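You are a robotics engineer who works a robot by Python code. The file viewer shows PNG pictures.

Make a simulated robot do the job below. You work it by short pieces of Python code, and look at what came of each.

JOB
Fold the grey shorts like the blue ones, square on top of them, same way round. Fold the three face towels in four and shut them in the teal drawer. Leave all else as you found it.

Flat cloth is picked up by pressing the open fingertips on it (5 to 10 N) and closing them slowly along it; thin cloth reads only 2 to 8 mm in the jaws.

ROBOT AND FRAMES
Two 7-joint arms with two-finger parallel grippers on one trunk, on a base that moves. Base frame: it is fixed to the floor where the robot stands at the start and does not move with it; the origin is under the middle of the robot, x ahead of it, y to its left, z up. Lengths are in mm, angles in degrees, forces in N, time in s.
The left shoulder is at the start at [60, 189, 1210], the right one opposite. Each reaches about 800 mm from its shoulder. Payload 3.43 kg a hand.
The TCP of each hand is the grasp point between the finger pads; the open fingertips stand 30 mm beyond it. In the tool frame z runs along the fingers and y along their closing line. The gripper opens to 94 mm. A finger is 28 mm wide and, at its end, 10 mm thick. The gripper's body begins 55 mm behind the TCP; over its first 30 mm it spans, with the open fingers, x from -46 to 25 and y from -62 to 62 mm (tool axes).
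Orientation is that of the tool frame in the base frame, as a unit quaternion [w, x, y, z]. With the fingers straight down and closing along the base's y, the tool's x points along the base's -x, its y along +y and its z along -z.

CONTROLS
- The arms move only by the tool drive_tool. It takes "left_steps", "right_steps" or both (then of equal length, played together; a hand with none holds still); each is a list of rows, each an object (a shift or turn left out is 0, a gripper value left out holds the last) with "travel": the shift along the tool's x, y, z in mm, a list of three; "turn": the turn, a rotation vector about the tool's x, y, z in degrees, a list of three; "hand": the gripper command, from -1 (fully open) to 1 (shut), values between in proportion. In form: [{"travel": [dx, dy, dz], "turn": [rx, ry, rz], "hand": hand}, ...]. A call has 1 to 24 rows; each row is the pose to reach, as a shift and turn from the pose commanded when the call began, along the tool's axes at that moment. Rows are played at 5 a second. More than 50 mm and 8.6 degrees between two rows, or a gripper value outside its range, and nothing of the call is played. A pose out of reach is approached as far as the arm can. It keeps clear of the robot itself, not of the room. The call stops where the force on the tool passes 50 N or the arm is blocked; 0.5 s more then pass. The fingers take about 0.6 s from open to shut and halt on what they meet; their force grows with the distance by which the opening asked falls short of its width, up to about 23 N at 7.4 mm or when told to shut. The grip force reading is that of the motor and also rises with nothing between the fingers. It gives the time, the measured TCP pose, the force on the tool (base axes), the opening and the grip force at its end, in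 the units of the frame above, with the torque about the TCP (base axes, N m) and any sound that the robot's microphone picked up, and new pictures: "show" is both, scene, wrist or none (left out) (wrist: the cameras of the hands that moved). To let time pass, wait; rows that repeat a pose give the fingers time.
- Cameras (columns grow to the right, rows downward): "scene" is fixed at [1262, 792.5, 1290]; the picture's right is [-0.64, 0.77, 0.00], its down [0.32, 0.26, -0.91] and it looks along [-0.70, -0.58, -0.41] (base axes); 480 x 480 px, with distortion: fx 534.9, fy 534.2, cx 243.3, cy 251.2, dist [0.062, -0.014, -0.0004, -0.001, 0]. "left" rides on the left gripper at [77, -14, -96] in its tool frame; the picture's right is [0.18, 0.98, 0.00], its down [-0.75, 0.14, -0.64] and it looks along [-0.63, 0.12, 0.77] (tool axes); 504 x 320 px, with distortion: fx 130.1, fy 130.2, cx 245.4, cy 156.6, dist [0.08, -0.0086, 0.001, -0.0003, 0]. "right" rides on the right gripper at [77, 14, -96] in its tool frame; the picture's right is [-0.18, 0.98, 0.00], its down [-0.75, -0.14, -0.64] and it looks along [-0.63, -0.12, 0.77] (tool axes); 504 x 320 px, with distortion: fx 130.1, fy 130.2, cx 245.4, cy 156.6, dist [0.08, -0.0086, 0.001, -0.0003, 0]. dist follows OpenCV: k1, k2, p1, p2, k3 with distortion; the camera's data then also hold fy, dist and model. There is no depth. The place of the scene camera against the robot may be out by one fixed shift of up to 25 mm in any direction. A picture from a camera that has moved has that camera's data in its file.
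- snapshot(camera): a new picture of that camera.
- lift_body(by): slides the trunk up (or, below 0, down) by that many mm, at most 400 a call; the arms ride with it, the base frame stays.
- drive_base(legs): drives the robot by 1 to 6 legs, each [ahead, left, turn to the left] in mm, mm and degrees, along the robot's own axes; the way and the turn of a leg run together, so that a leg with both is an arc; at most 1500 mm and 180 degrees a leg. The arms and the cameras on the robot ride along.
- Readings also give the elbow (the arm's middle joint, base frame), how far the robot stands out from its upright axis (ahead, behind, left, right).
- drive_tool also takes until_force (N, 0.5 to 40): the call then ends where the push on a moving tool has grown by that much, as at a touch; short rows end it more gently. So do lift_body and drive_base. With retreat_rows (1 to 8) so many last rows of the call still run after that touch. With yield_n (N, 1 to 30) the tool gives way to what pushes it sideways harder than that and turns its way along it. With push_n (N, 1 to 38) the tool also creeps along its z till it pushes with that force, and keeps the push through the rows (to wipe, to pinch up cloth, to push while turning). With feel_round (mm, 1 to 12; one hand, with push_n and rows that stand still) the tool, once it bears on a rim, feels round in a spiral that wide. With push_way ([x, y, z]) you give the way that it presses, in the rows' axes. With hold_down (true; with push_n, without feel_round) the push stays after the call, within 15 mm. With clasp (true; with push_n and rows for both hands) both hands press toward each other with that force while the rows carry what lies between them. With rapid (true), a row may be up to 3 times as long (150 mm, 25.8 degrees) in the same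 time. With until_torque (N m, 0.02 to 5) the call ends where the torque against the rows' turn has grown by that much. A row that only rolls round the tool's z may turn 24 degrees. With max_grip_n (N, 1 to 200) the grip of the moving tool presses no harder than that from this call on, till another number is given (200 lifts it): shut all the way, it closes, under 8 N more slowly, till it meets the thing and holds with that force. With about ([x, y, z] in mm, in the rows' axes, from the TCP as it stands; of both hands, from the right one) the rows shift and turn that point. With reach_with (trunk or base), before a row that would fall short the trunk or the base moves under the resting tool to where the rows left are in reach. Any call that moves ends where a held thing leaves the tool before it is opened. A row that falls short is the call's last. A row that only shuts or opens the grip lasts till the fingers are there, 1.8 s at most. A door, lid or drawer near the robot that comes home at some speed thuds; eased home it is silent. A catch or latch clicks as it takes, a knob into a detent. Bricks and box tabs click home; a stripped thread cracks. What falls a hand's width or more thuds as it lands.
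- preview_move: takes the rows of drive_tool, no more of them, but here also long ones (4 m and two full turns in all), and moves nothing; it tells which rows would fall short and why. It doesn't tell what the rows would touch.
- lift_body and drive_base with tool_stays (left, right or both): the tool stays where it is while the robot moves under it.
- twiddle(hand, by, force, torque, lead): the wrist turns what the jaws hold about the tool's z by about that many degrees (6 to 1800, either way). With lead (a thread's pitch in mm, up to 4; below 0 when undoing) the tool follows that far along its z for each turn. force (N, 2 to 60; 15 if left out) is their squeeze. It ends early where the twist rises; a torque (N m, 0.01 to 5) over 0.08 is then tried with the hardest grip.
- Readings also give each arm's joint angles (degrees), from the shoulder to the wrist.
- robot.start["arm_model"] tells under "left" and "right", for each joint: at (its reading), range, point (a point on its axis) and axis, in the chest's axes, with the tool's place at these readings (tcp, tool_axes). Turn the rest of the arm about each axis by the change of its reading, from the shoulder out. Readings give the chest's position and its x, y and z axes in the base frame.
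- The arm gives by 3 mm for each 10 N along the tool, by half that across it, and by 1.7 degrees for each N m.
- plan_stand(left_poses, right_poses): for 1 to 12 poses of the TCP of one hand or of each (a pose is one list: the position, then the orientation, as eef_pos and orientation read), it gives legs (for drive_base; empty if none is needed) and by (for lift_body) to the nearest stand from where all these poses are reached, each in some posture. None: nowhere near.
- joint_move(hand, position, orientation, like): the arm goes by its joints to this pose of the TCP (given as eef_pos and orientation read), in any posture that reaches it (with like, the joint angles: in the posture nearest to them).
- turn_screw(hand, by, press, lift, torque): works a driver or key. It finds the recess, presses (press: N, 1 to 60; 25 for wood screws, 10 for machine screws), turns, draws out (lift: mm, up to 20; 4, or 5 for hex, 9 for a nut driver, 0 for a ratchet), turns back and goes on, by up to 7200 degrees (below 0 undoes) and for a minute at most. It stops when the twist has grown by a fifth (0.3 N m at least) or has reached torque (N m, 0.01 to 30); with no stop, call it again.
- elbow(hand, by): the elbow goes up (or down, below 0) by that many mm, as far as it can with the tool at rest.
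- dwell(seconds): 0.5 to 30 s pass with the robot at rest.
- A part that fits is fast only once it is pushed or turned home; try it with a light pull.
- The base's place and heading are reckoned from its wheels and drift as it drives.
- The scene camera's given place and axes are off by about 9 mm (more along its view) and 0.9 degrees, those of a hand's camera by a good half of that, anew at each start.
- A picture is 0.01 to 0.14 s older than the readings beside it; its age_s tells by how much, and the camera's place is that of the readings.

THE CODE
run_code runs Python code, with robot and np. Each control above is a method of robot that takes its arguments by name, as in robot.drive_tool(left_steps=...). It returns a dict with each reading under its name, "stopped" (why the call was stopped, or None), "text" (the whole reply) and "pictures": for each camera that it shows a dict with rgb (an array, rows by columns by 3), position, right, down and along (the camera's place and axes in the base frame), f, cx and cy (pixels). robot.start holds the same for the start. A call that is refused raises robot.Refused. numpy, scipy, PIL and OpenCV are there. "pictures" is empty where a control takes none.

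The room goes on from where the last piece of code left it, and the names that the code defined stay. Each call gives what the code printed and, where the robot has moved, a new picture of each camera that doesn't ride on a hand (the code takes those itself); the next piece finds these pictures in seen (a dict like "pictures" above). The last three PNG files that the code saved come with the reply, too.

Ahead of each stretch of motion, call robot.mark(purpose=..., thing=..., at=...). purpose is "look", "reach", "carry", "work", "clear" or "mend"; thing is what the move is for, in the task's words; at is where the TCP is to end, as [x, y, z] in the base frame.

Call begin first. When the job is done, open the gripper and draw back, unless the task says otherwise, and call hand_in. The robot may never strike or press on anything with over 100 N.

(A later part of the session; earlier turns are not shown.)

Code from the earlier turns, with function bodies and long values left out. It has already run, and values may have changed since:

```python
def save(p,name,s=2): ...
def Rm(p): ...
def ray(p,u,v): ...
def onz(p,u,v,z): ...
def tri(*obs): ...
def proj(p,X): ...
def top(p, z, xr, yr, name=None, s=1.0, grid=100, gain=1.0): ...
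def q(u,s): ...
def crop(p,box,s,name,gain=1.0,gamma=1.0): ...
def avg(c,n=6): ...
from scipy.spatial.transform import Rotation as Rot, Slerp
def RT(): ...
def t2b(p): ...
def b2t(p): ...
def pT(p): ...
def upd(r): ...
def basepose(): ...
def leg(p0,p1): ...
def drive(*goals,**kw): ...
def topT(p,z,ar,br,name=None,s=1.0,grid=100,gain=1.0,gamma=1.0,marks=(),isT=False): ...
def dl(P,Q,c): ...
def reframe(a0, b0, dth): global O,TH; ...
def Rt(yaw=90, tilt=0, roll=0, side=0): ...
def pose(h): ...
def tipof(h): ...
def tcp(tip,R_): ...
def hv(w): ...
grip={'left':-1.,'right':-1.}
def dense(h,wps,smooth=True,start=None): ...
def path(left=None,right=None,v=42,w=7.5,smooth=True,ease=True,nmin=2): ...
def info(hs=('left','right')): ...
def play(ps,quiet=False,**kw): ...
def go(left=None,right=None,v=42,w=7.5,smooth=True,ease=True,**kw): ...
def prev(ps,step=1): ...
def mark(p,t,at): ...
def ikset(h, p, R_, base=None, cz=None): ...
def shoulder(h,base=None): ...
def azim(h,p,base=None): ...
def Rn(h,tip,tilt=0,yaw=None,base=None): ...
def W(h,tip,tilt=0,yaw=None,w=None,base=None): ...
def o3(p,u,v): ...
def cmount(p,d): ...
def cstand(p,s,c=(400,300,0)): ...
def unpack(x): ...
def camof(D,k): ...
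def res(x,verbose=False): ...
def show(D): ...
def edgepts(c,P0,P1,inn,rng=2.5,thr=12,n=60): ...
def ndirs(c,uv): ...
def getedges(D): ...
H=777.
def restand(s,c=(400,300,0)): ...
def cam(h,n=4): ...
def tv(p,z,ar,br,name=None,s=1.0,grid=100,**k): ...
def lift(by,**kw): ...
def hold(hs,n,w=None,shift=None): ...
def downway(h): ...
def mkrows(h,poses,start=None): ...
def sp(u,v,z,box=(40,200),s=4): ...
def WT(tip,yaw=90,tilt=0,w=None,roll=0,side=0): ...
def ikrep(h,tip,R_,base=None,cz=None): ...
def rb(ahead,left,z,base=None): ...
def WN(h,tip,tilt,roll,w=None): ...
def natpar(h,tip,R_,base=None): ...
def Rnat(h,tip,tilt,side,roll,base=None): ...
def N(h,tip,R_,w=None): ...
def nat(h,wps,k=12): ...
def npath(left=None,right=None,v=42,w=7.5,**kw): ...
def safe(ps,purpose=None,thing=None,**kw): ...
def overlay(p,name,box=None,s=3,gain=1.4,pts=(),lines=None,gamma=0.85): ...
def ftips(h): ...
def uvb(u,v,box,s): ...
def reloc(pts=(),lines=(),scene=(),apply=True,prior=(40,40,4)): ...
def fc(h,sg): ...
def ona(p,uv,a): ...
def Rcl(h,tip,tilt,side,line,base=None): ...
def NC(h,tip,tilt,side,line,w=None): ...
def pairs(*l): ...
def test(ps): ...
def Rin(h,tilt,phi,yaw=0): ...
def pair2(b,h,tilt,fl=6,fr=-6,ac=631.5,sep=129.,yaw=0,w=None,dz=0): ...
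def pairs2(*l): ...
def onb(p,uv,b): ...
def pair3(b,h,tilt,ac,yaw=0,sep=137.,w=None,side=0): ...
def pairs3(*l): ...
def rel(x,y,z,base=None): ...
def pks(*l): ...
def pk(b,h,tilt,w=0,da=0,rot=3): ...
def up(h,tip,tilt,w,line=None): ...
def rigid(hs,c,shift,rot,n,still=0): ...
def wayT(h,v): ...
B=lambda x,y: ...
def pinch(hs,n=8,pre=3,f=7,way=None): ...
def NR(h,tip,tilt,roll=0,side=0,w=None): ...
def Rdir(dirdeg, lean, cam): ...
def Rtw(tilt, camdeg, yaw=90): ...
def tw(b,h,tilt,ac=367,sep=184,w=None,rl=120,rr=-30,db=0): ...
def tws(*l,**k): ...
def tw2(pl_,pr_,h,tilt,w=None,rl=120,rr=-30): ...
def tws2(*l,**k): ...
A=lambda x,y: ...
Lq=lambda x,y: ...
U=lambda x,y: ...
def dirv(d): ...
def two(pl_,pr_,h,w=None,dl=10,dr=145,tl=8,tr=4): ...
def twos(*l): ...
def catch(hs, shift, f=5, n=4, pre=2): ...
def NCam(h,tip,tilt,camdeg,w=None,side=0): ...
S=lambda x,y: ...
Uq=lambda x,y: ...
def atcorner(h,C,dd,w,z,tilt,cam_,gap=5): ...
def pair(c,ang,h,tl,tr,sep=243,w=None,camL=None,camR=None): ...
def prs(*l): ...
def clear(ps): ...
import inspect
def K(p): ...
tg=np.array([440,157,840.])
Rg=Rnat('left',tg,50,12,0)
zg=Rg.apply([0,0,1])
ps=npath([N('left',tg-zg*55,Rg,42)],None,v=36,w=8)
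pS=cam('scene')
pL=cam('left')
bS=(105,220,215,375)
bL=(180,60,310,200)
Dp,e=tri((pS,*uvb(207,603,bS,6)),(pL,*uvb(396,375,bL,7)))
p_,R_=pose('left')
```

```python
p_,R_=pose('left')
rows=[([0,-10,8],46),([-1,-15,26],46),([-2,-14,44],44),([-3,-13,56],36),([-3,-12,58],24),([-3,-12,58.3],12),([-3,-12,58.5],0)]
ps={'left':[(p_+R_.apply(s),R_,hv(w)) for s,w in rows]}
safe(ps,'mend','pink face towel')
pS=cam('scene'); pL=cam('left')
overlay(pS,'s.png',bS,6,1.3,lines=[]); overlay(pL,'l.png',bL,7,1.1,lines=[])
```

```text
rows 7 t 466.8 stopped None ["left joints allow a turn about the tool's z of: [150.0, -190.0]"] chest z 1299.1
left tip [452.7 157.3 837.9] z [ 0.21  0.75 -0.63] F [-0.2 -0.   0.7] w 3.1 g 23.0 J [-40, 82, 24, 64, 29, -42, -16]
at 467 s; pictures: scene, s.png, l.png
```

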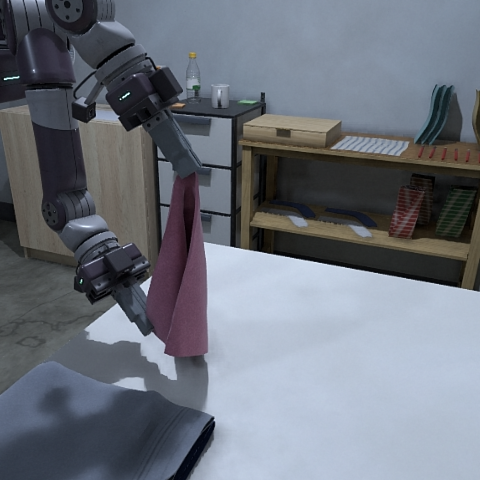

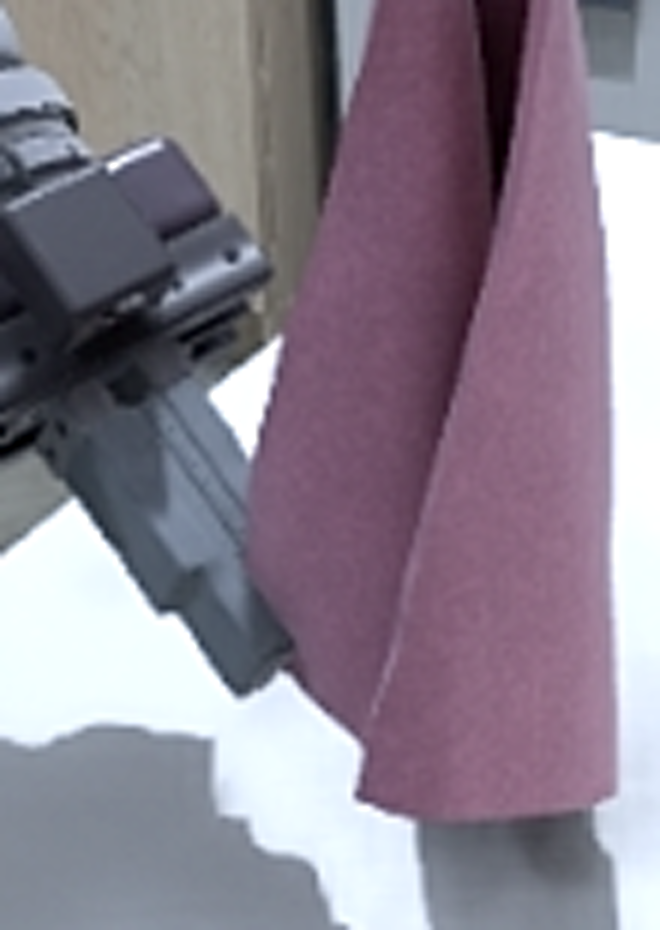

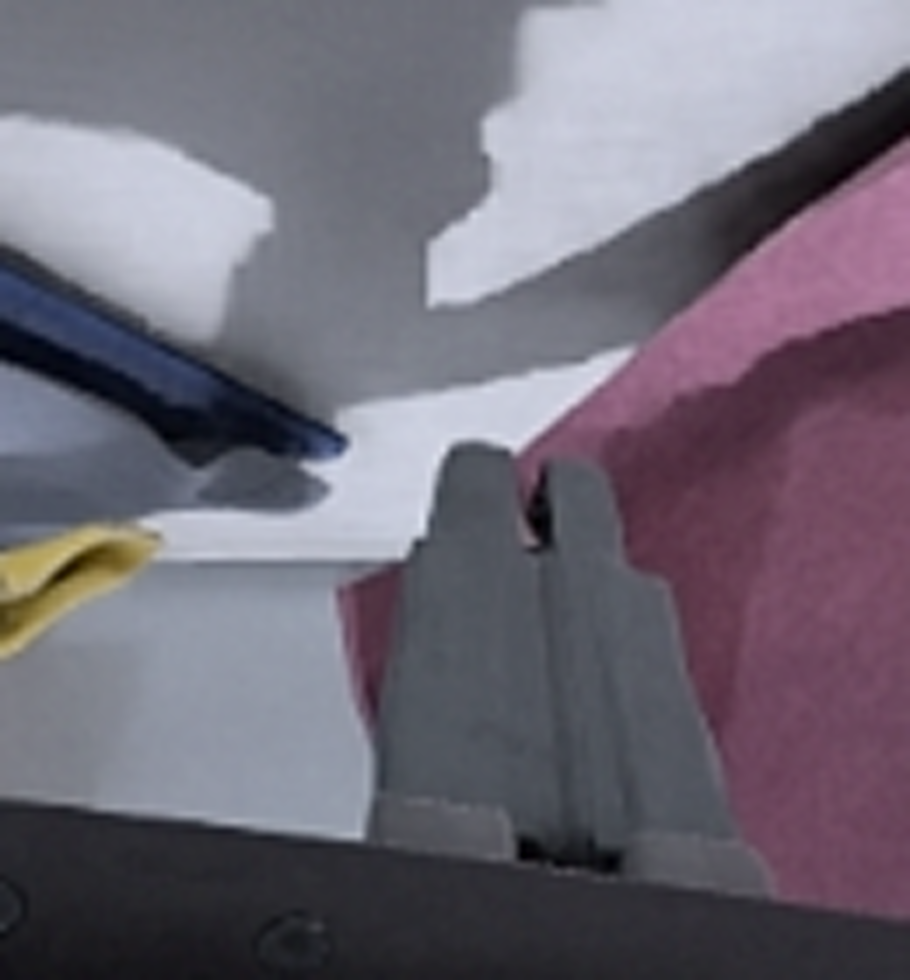

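```python
CL=np.array([10,0,-22.])
def arcL(tipR,ang,hd,dist,tilt,camdeg,side=0):
    c=np.array(tipR,float)+dist*(dirv(hd)*np.sin(np.radians(ang))-np.array([0,0,1])*np.cos(np.radians(ang)))
    t=c.copy()
    for i in range(3):
        R_=Rcl('left',t,tilt,side,dirv(camdeg)); t=c-R_.apply(CL)
    return N('left',t,R_)
p_,R_=pose('left'); c0=tipof('left')+R_.apply(CL); print(c0,np.linalg.norm(c0-tipof('right')))
TR=[(415,214,1076),(400,214,1068),(386,214,1058),(378,214,1050)]
Lw=[arcL(TR[0],35,280,244,46,258),arcL(TR[1],58,273,243,40,262),arcL(TR[2],80,270,243,33,266),arcL(TR[3],95,270,244,28,268)]
Rw=[NCam('right',TR[0],33,288),NCam('right',TR[1],32,298),NCam('right',TR[2],31,308),NCam('right',TR[3],30,316)]
ps=npath(Lw,Rw,v=30,w=7)
print(len(ps['left']),clear(ps),test(ps))
print([round(float(np.linalg.norm(l[0]+l[1].apply(CL+[0,0,30])-r[0]-r[1].apply([0,0,30])))) for l,r in zip(ps['left'],ps['right'])])
print(Lw[-1],ikrep('left',Lw[-1][0],ps['left'][-1][1]))
```

```text
[444.59170829 135.43107215 844.1116267 ] 247.37982578875102
14 192.89321542152575 every row is in reach
[248, 248, 248, 246, 244, 244, 243, 243, 243, 243, 244, 242, 243, 244]
(array([ 383.52506358,  -11.63146816, 1055.47617093]), np.float64(27.99999999879946), np.float64(-0.00027045879746333745), np.float64(-39.259838961940325), None) j1 -38 j2 -18..44 j5 -0..0 j6 -26..0 j7 -39..-39
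at 467 s; pictures: scene
```

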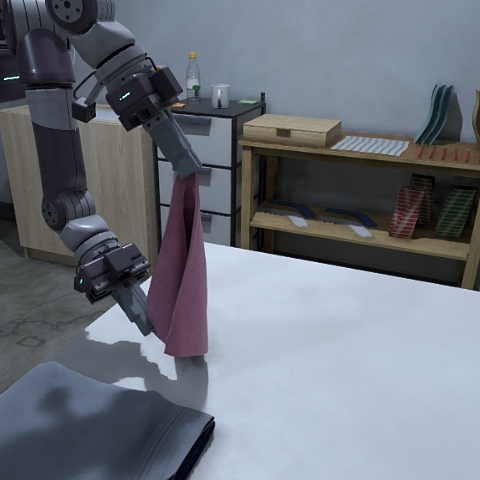

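```python
safe(ps,'work','pink face towel')
pS=cam('scene'); pL=cam('left'); pR=cam('right')
overlay(pS,'s.png',(40,110,280,390),4,1.2,lines=[])
overlay(pL,'l.png',None,2,1.2); overlay(pR,'r.png',None,2,1.2)
```

```text
rows 14 t 470.8 stopped None ["left joints allow a turn about the tool's z of: [210.0, -130.0]", "right joints allow a turn about the tool's z of: [360.0, -170.0]"] chest z 1299.1
left tip [ 383.4  -11.9 1054.7] z [ 0.29  0.37 -0.88] F [-0.3  0.2  0.2] w 3.0 g 22.5 J [-37, 18, 32, 122, -1, -20, 40]
right tip [ 377.2  213.9 1050.2] z [-0.14  0.48 -0.86] F [-1.3 -1.1  0.1] w 2.5 g 22.5 J [-16, 48, 4, 98, 14, -1, -47]
at 472 s; pictures: scene, s.png, l.png, r.png
```

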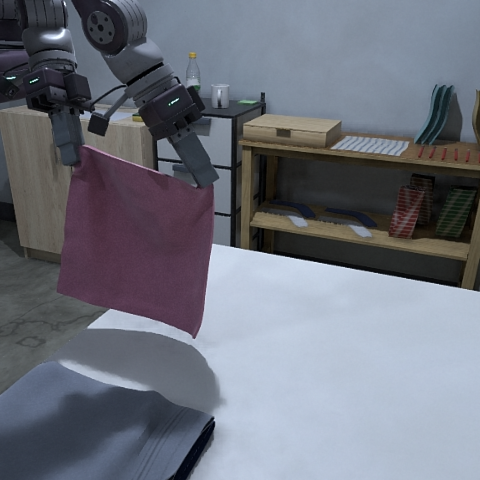

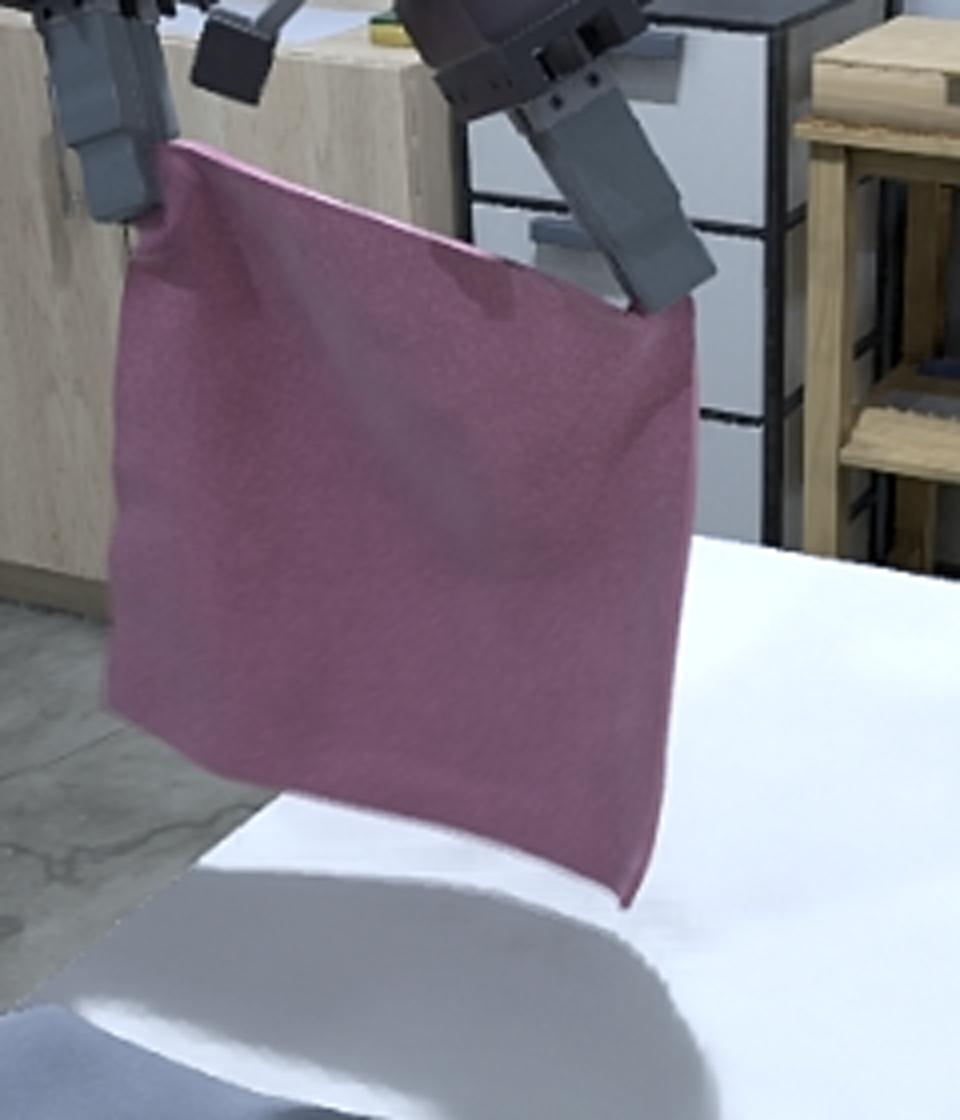

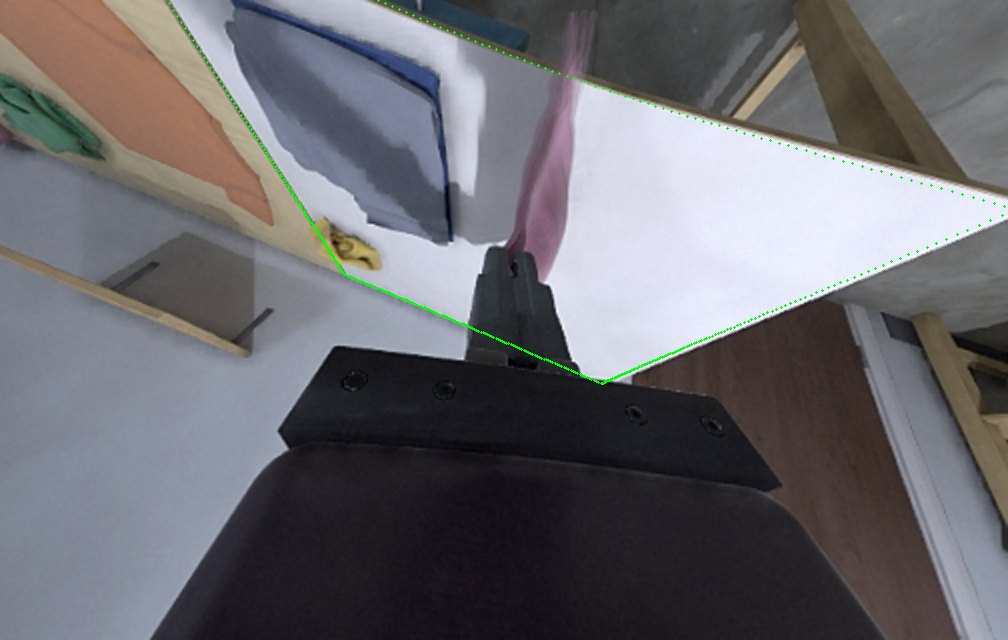

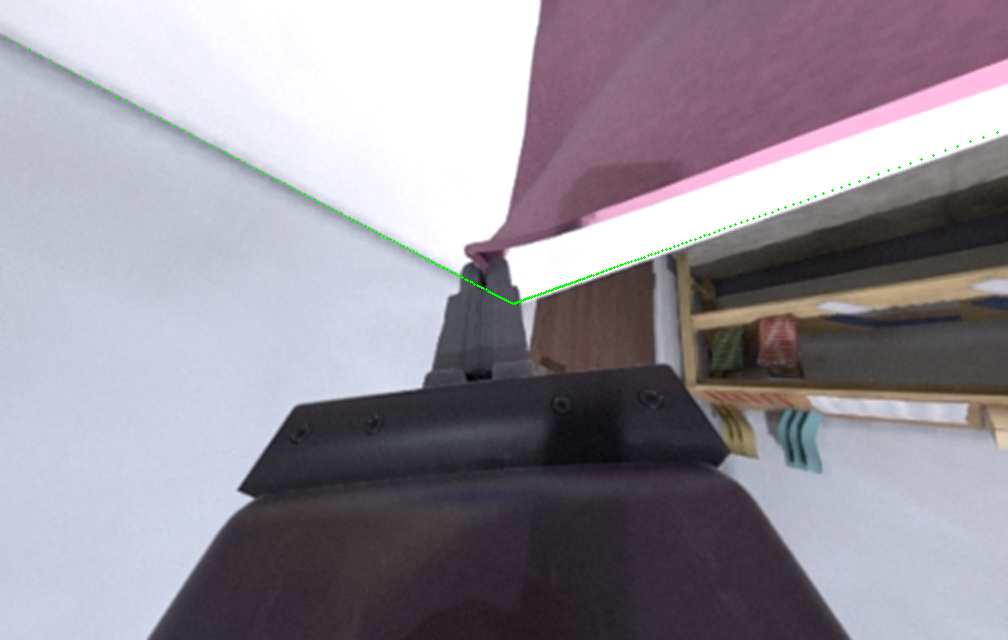

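```python
pS=cam('scene'); pL=cam('left')
bS=(40,110,280,390); overlay(pS,'s.png',bS,4,1.2,lines=[]); overlay(pL,'l.png',(220,0,340,150),6,1.2,lines=[])
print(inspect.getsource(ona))
for uv in [(105,705),(215,775),(430,820),(628,908),(175,142),(690,297),(130,260)]: print(uv,ona(pS,*uvb(*uv,bS,4),380).round())
```

```text
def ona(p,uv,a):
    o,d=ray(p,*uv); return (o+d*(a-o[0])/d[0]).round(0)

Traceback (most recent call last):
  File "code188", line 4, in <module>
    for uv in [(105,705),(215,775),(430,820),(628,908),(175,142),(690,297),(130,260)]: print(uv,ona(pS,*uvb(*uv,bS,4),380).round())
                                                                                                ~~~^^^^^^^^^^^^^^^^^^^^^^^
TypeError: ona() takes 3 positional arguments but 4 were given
at 474 s; pictures: s.png, l.png
```

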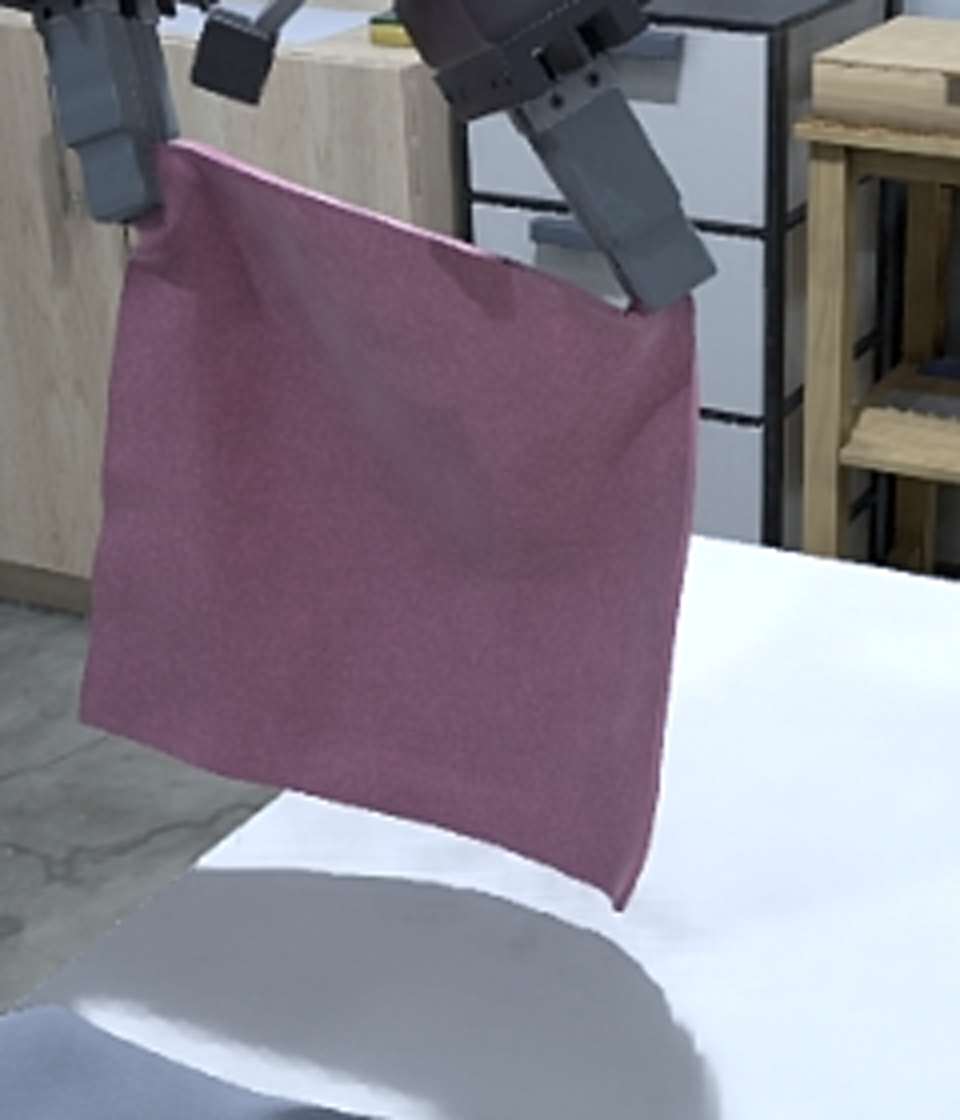

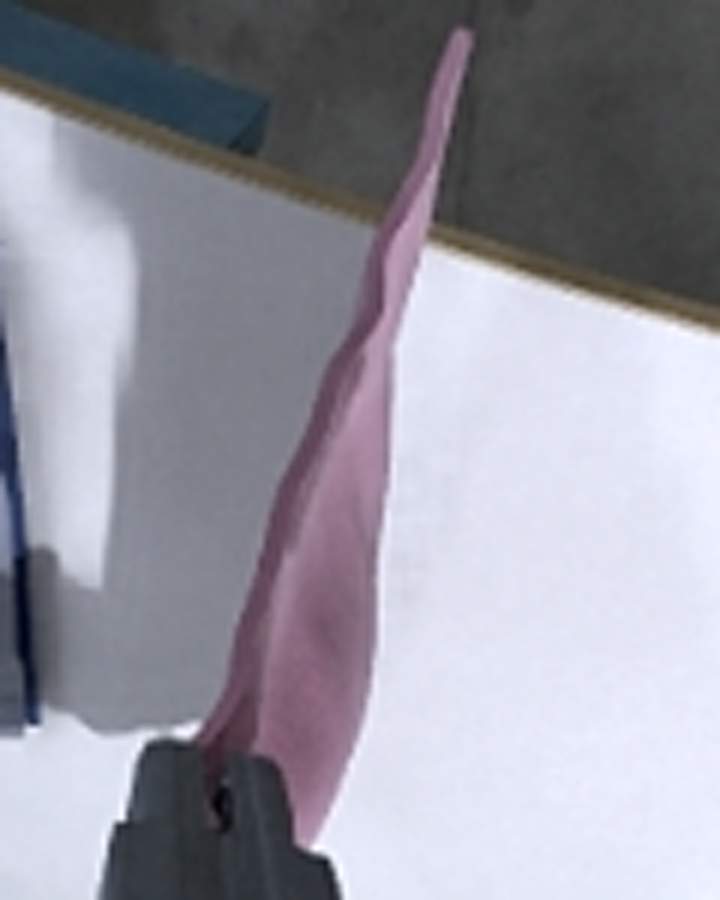

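```python
for uv in [(80,718),(215,775),(430,820),(620,910),(175,142),(690,297),(130,260)]: print(uv,ona(pS,uvb(*uv,bS,4),380))
print(tri((pS,*uvb(80,718,bS,4)),(pL,*uvb(462,30,(220,0),6))))
```

```text
(80, 718) [380. -80. 815.]
(215, 775) [380. -10. 801.]
(430, 820) [380.  98. 805.]
(620, 910) [380. 187. 783.]
(175, 142) [ 380.    5. 1082.]
(690, 297) [ 380.  220. 1050.]
(130, 260) [ 380.  -23. 1032.]
(array([402.4, -58. , 830.6]), [0.9, 0.9])
at 474 s; pictures: none, as the robot has not moved
```

```python
def Lc(c,tilt,camdeg=268,side=0,w=None):
    c=np.array(c,float); t=c.copy()
    for i in range(3):
        R_=Rcl('left',t,tilt,side,dirv(camdeg)); t=c-R_.apply(CL)
    return N('left',t,R_,w)
def cLnow(): return tipof('left')+pose('left')[1].apply(CL)
print(cLnow())
AH=[(372,254,24,29),(345,222,20,29),(280,168,14,29),(195,120,8,30)]
Lw=[Lc((a-3,-30,H+h-2),tl) for a,h,tl,tr in AH]; Rw=[NCam('right',(a,214,H+h),tr,316) for a,h,tl,tr in AH]
ps=npath(Lw,Rw,v=26,w=7)
print(len(ps['left']),clear(ps),test(ps))
print([round(float(np.linalg.norm(l[0]+l[1].apply(CL+[0,0,30])-r[0]-r[1].apply([0,0,30])))) for l,r in zip(ps['left'],ps['right'])])
for x in (Lw[-1],): print(x,ikrep('left',x[0],ps['left'][-1][1]))
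print(ikrep('right',Rw[-1][0],ps['right'][-1][1]))
```

```text
[ 377.73290682  -29.27580222 1070.51170691]
12 178.79632358272835 right hand would fall short: row 9, 10, 11, 12 (row 9: the arm can't take that pose from this posture; short by 12.0 mm and 0.0 degrees; the last pose is in reach with the trunk moved by -150.0 mm; with reach_with the robot looks 
[244, 244, 244, 244, 244, 244, 244, 244, 244, 244, 244, 244]
(array([192.75226899, -17.06968022, 874.59801672]), np.float64(7.9999999999995195), np.float64(-2.759109746249279e-06), np.float64(-6.075415278297619), None) j1 -8 j2 15..82 j5 -0..0 j6 -26..3 j7 -6..-6
j1 -32 j2 72..96 j5 0..0 j6 5..12 j7 -15..-15
at 474 s; pictures: scene
```

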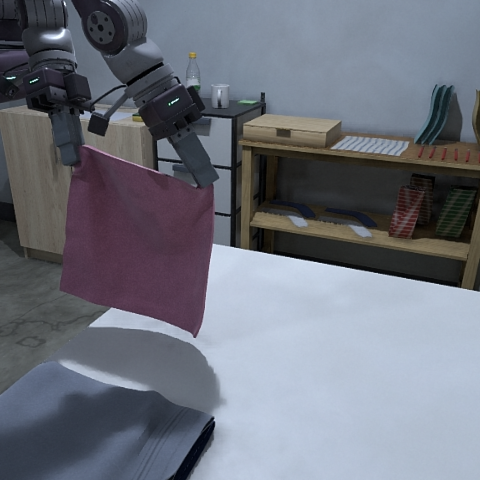

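```python
for trs in [(31,34,38,42),(32,37,42,46),(27,25,24,24)]:
    Rw=[NCam('right',(a,214,H+h),tr,316) for (a,h,tl,_),tr in zip(AH,trs)]
    ps=npath(Lw,Rw,v=26,w=7); print(trs,round(clear(ps)),test(ps)[:150],ikrep('right',Rw[-1][0],ps['right'][-1][1]))
for tr in (20,25,30,35,40):
    x=NCam('right',(322,214,H+20),tr,316); print(tr,ikrep('right',x[0],Rnat('right',x[0],*x[1:4])))
```

```text
(31, 34, 38, 42) 164 every row is in reach j1 -32 j2 66..96 j5 -0..0 j6 -18..-6 j7 -18..-18
(32, 37, 42, 46) 160 every row is in reach j1 -32 j2 66..96 j5 0..0 j6 -25..-13 j7 -19..-19
(27, 25, 24, 24) 192 right hand would fall short: row 2, 3, 4, 5, 6, 7, 8, 9, 10, 11, 12 (row 2: the arm can't take that pose from this posture; short by 11.0 mm and 2.0 d j1 -32 j2 76..98 j5 0..0 j6 17..25 j7 -15..-15
20 j1 -22 j2 88..110 j5 0..0 j6 11..17 j7 -26..-26
25 j1 -22 j2 84..108 j5 -0..-0 j6 1..9 j7 -27..-27
30 j1 -22 j2 81..108 j5 -0..0 j6 -9..2 j7 -28..-28
35 j1 -22 j2 81..108 j5 0..0 j6 -18..-9 j7 -29..-29
40 j1 -22 j2 81..110 j5 -0..-0 j6 -26..-17 j7 -31..-31
at 474 s; pictures: scene
```

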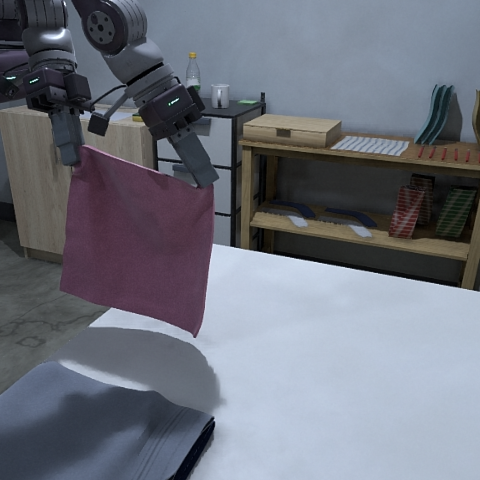

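```python
Rw=[NCam('right',(a,214,H+h),tr,316) for (a,h,tl,_),tr in zip(AH,(31,34,37,40))]
ps=npath(Lw,Rw,v=26,w=7); safe(ps,'work','pink face towel')
pS=cam('scene'); pL=cam('left'); pR=cam('right')
overlay(pS,'s.png',(60,150,340,400),3.5,1.2,lines=[])
tv(pS,H+4,(100,450),(-80,300),'t.png',2.4,50,gain=1.2); tv(pL,H+4,(100,450),(-80,300),'t2.png',2.4,50,gain=1.2)
```

```text
rows 12 t 477.6 stopped None ["left joints allow a turn about the tool's z of: [170.0, -160.0]", "right joints allow a turn about the tool's z of: [190.0, -150.0]"] chest z 1299.3
left tip [192.4 -17.5 875.7] z [ 0.02  0.14 -0.99] F [0.  0.  0.5] w 3.0 g 22.9 J [-8, 47, 39, 104, 0, -19, 6]
right tip [194.7 213.9 896.6] z [-0.34  0.54 -0.77] F [-1.6 -0.3  0.3] w 2.5 g 23.6 J [-33, 80, 6, 67, 3, -12, -20]
at 478 s; pictures: scene, s.png, t.png, t2.png
```

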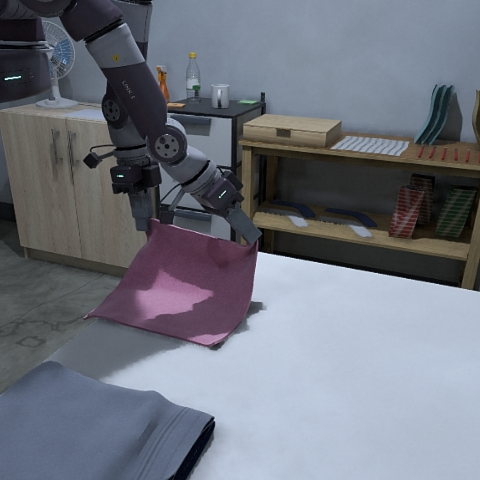

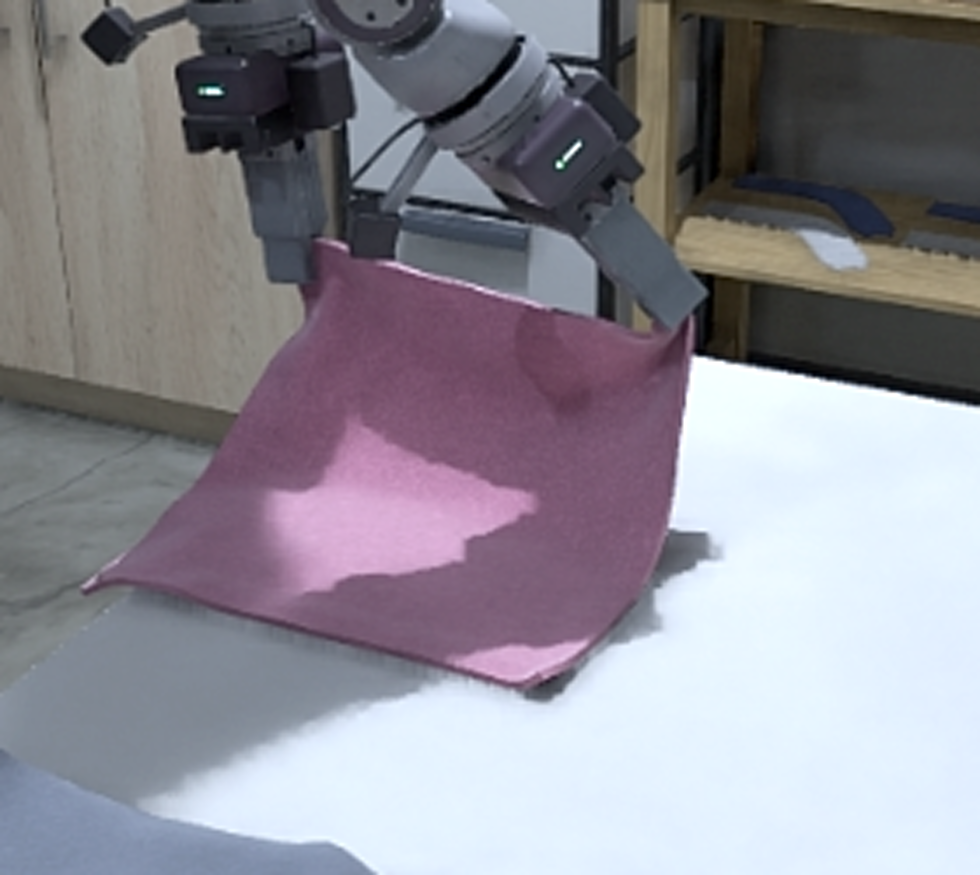

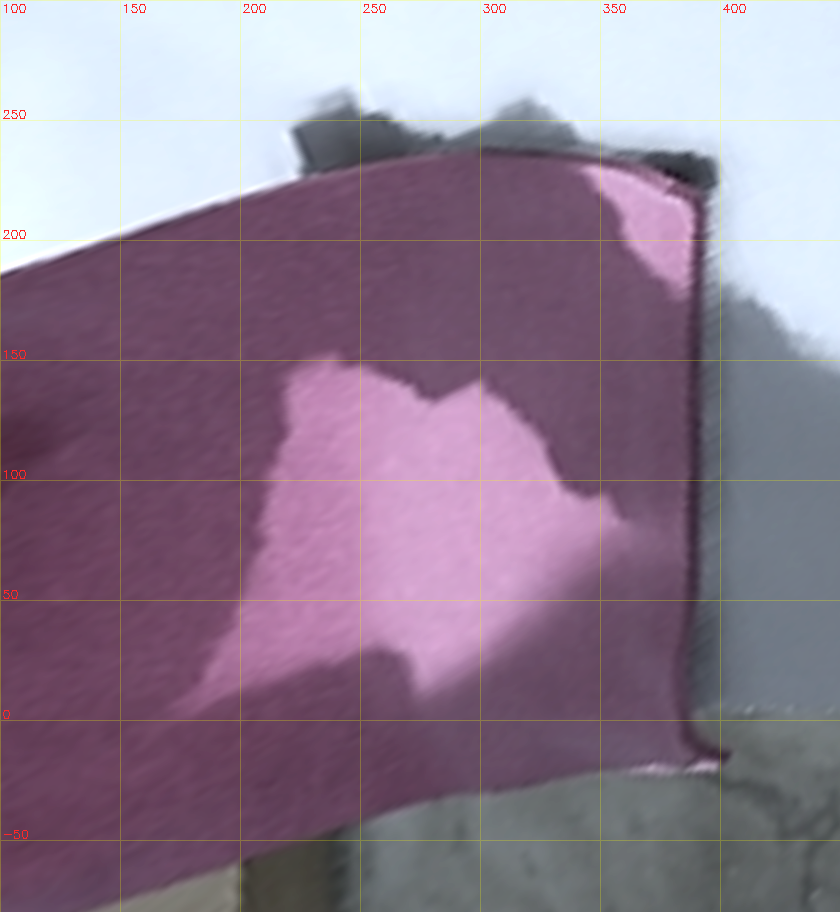

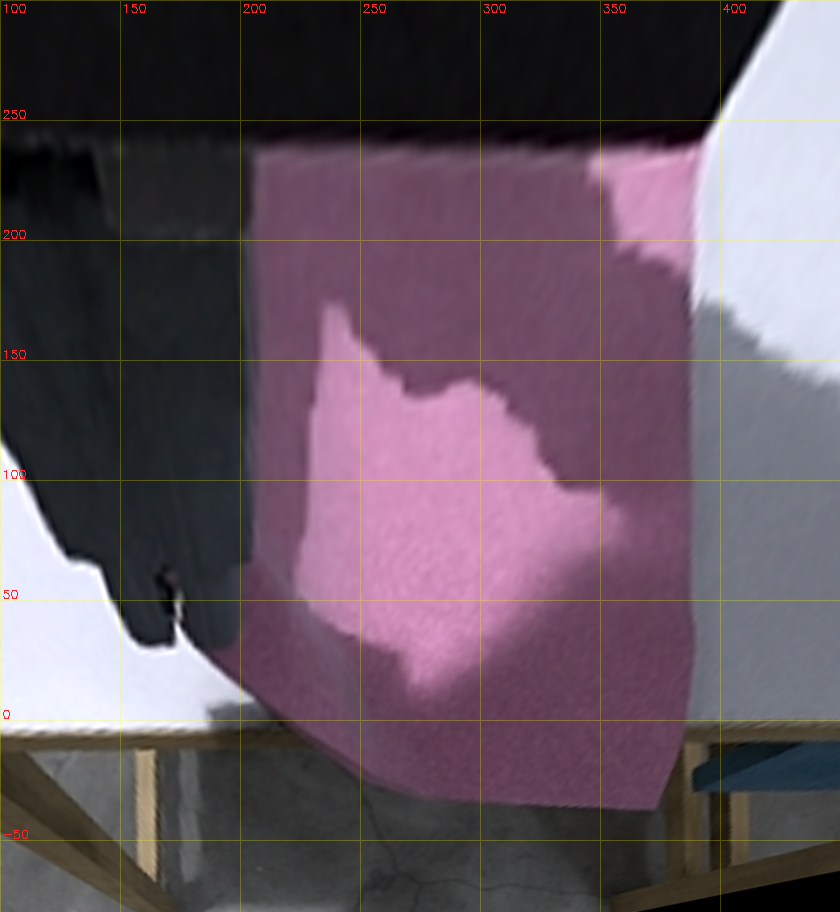

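```python
RA=[(225,122,37),(270,120,33),(325,95,29),(362,56,26),(381,24,24)]
LA=[(224,101,8,0),(267,99,6,6),(317,77,4,14),(351,46,2,20),(367,22,0,22)]
Rw=[NCam('right',(a,214+2*i/4,H+h),tr,316) for i,(a,h,tr) in enumerate(RA)]
def Lside(tip,lean,tb=5,w=None):
    # fingers lean toward -a by 'lean', toward +b by tb; camera toward -b
    R_=Rt(90,tb,0,0); R_=Rot.from_euler('y',lean,degrees=True)*R_
    return N('left',np.array(tip,float),R_,w)
Lw=[Lside((a,-18,H+h),s,8 if i<2 else 6) for i,(a,h,tl,s) in enumerate(LA)]
ps=npath(Lw,Rw,v=26,w=7); print(ps['left'][-1][1].apply([0,0,1]).round(2),len(ps['left']),round(clear(ps)),test(ps))
print([round(float(np.linalg.norm(l[0]+l[1].apply(CL+[0,0,30])-r[0]-r[1].apply([0,0,30])))) for l,r in zip(ps['left'],ps['right'])])
print(ikrep('left',Lw[-1][0],ps['left'][-1][1]))
```

```text
[-0.37  0.1  -0.92] 10 151 left hand would fall short: row 5 (row 5: the arm would meet the other arm; short by 8.0 mm and 1.0 degrees; the last pose is in reach with the trunk moved by 50.0 mm; with reach_with the robot looks for a place from which the row
[245, 245, 245, 245, 245, 245, 246, 246, 247, 247]
j1 -49 j2 66..100 j5 28..41 j6 30..44 j7 -86..-71
at 478 s; pictures: scene
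```

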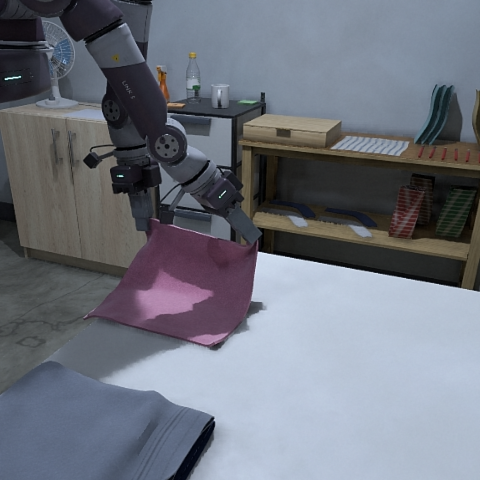

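```python
Lw=[NCam('left',(a,-17,H+h),tl,268) for (a,h,_,s),tl in zip(LA,(8,7,5,3,2))]
ps=npath(Lw,Rw,v=26,w=7); print(len(ps['left']),round(clear(ps)),test(ps))
print([round(float(np.linalg.norm(l[0]+l[1].apply(CL+[0,0,30])-r[0]-r[1].apply([0,0,30])))) for l,r in zip(ps['left'],ps['right'])])
safe(ps,'work','pink face towel')
pS=cam('scene'); pL=cam('left'); pR=cam('right')
overlay(pS,'s.png',(50,220,290,390),4,1.2,lines=[])
tv(pR,H+6,(200,480),(-80,300),'t.png',2.4,50,gain=1.2); overlay(pL,'l.png',(130,0,380,200),4,1.2)
```

```text
10 153 every row is in reach
[244, 244, 244, 244, 244, 244, 244, 244, 244, 245]
rows 10 t 480.9 stopped None ["left joints allow a turn about the tool's z of: [20.0, -300.0]", "right joints allow a turn about the tool's z of: [10.0, -180.0]"] chest z 1298.4
left tip [367.3 -16.7 798.6] z [ 0.02  0.03 -1.  ] F [ 0.3 -0.1  1. ] w 3.0 g 22.5 J [-36, 78, 8, 92, 10, -2, 24]
right tip [380.6 216.2 800.3] z [-0.12  0.39 -0.91] F [-1.1 -0.6  0.1] w 2.5 g 23.4 J [-16, 89, 7, 61, -4, -1, -28]
at 481 s; pictures: scene, s.png, t.png, l.png
```

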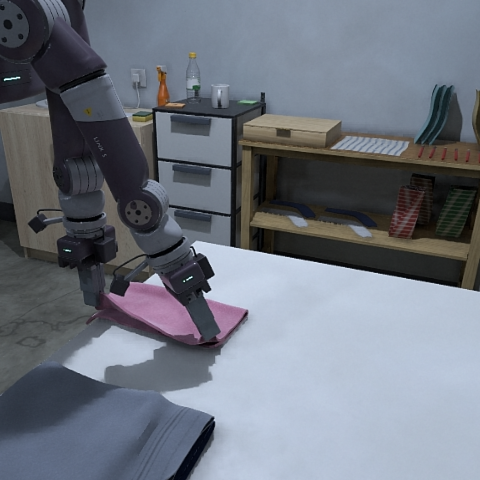

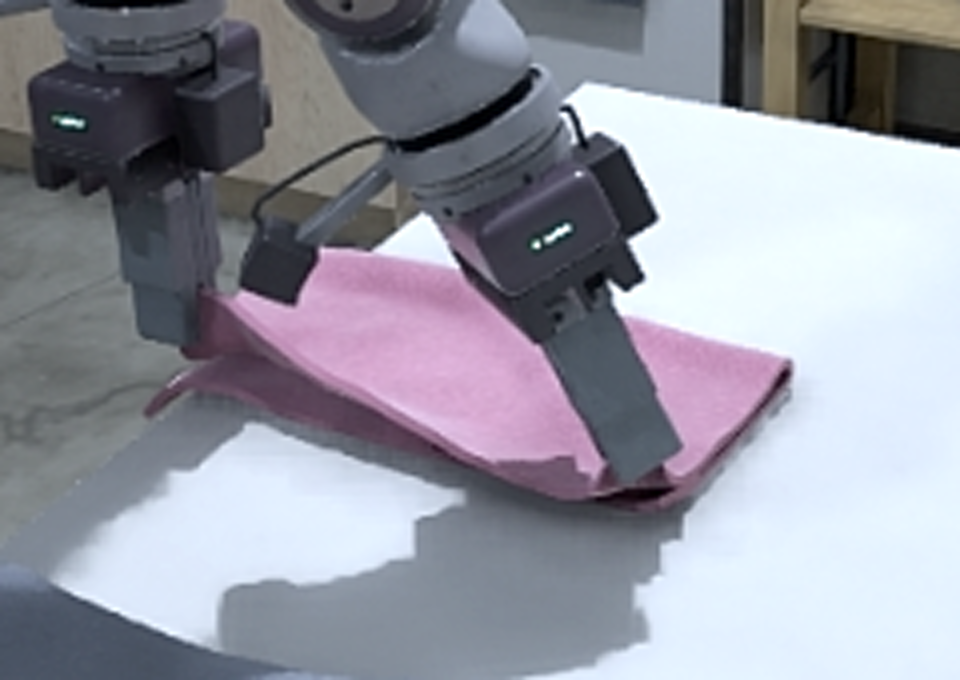

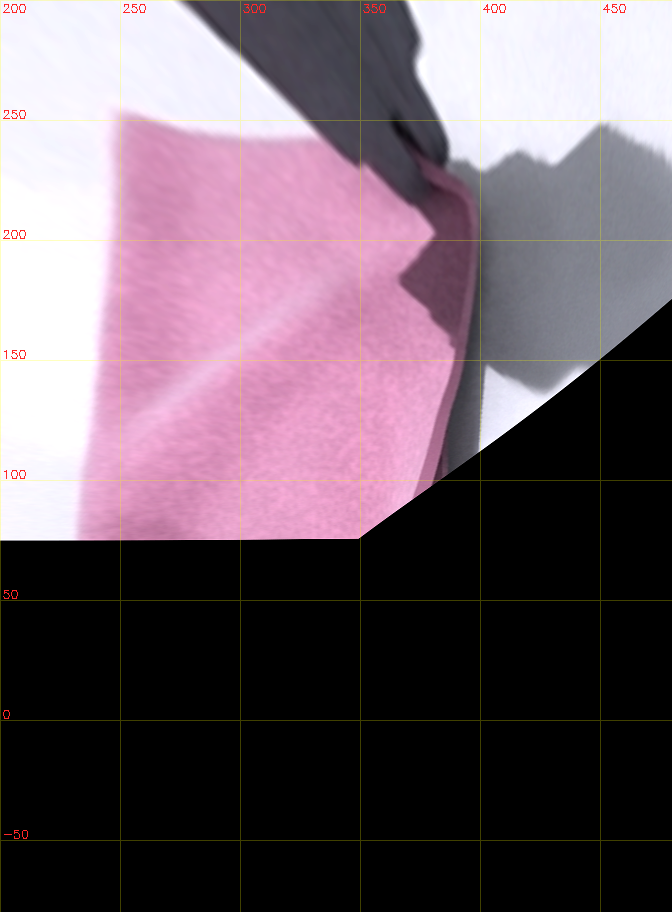

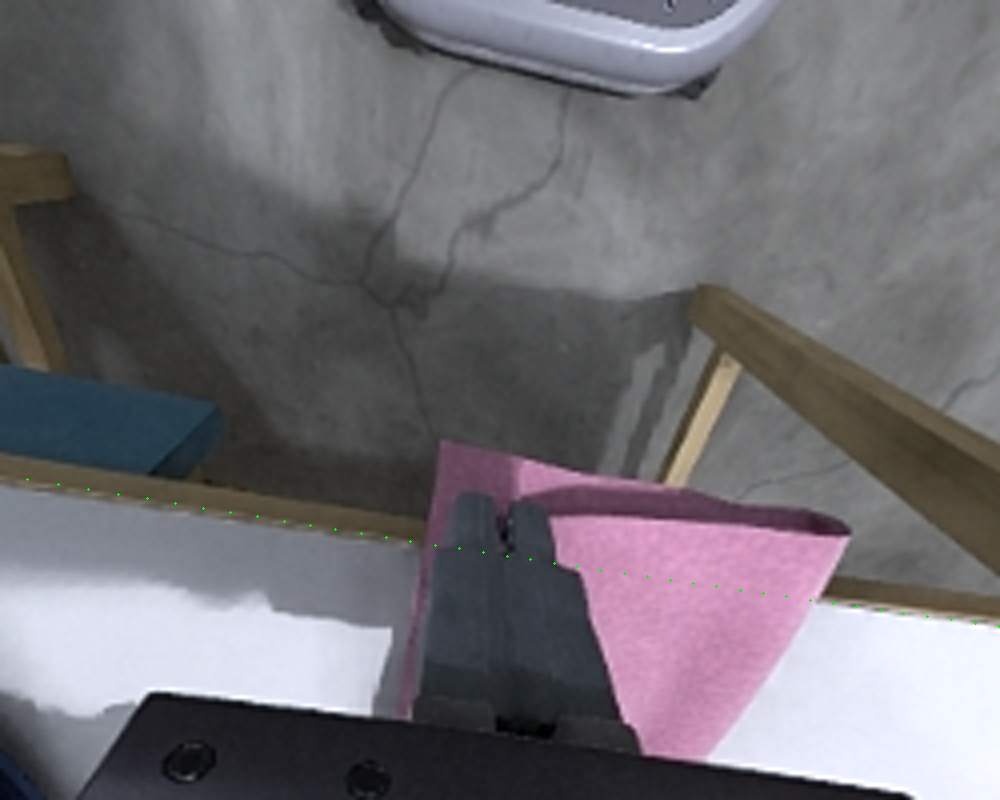

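```python
def relse(sh,w1=24,w2=40,up=(14,40)):
    ps={}
    for h,s in sh.items():
        p,R_=pose(h); s=np.array(s,float)
        ps[h]=[(p+s,R_,grip[h]),(p+s+[0,0,0.5],R_,hv(w1)),(p+s+[0,0,4],R_,hv(w2))]+[(p+s+[0,0,u],R_,hv(w2)) for u in up]
    return ps
ps=relse({'left':(0,-6,-5),'right':(-3,-5,-3)},up=(18,50,80))
safe(ps,'clear','pink face towel')
pS=cam('scene'); pL=cam('left'); pR=cam('right')
overlay(pS,'s.png',(50,220,290,390),4,1.2,lines=[])
tv(pS,H+9,(200,480),(-80,300),'t.png',2.4,50,gain=1.2); tv(pL,H+9,(200,480),(-80,300),'t2.png',2.4,50,gain=1.2)
```

```text
rows 6 t 488.5 stopped None ["left joints allow a turn about the tool's z of: [0.0, 0.0]", "right joints allow a turn about the tool's z of: [0.0, -240.0]"] chest z 1302.0
left tip [366.7 -22.2 872.8] z [ 0.02  0.03 -1.  ] F [ 0.2 -0.2  0.8] w 40.0 g 0.1 J [-37, 69, 2, 108, 20, -1, 14]
right tip [377.9 211.7 876.5] z [-0.12  0.39 -0.91] F [-1.2 -0.8 -0.1] w 40.4 g 0.1 J [-16, 73, 10, 74, -4, -2, -28]
at 489 s; pictures: scene, s.png, t.png, t2.png
```

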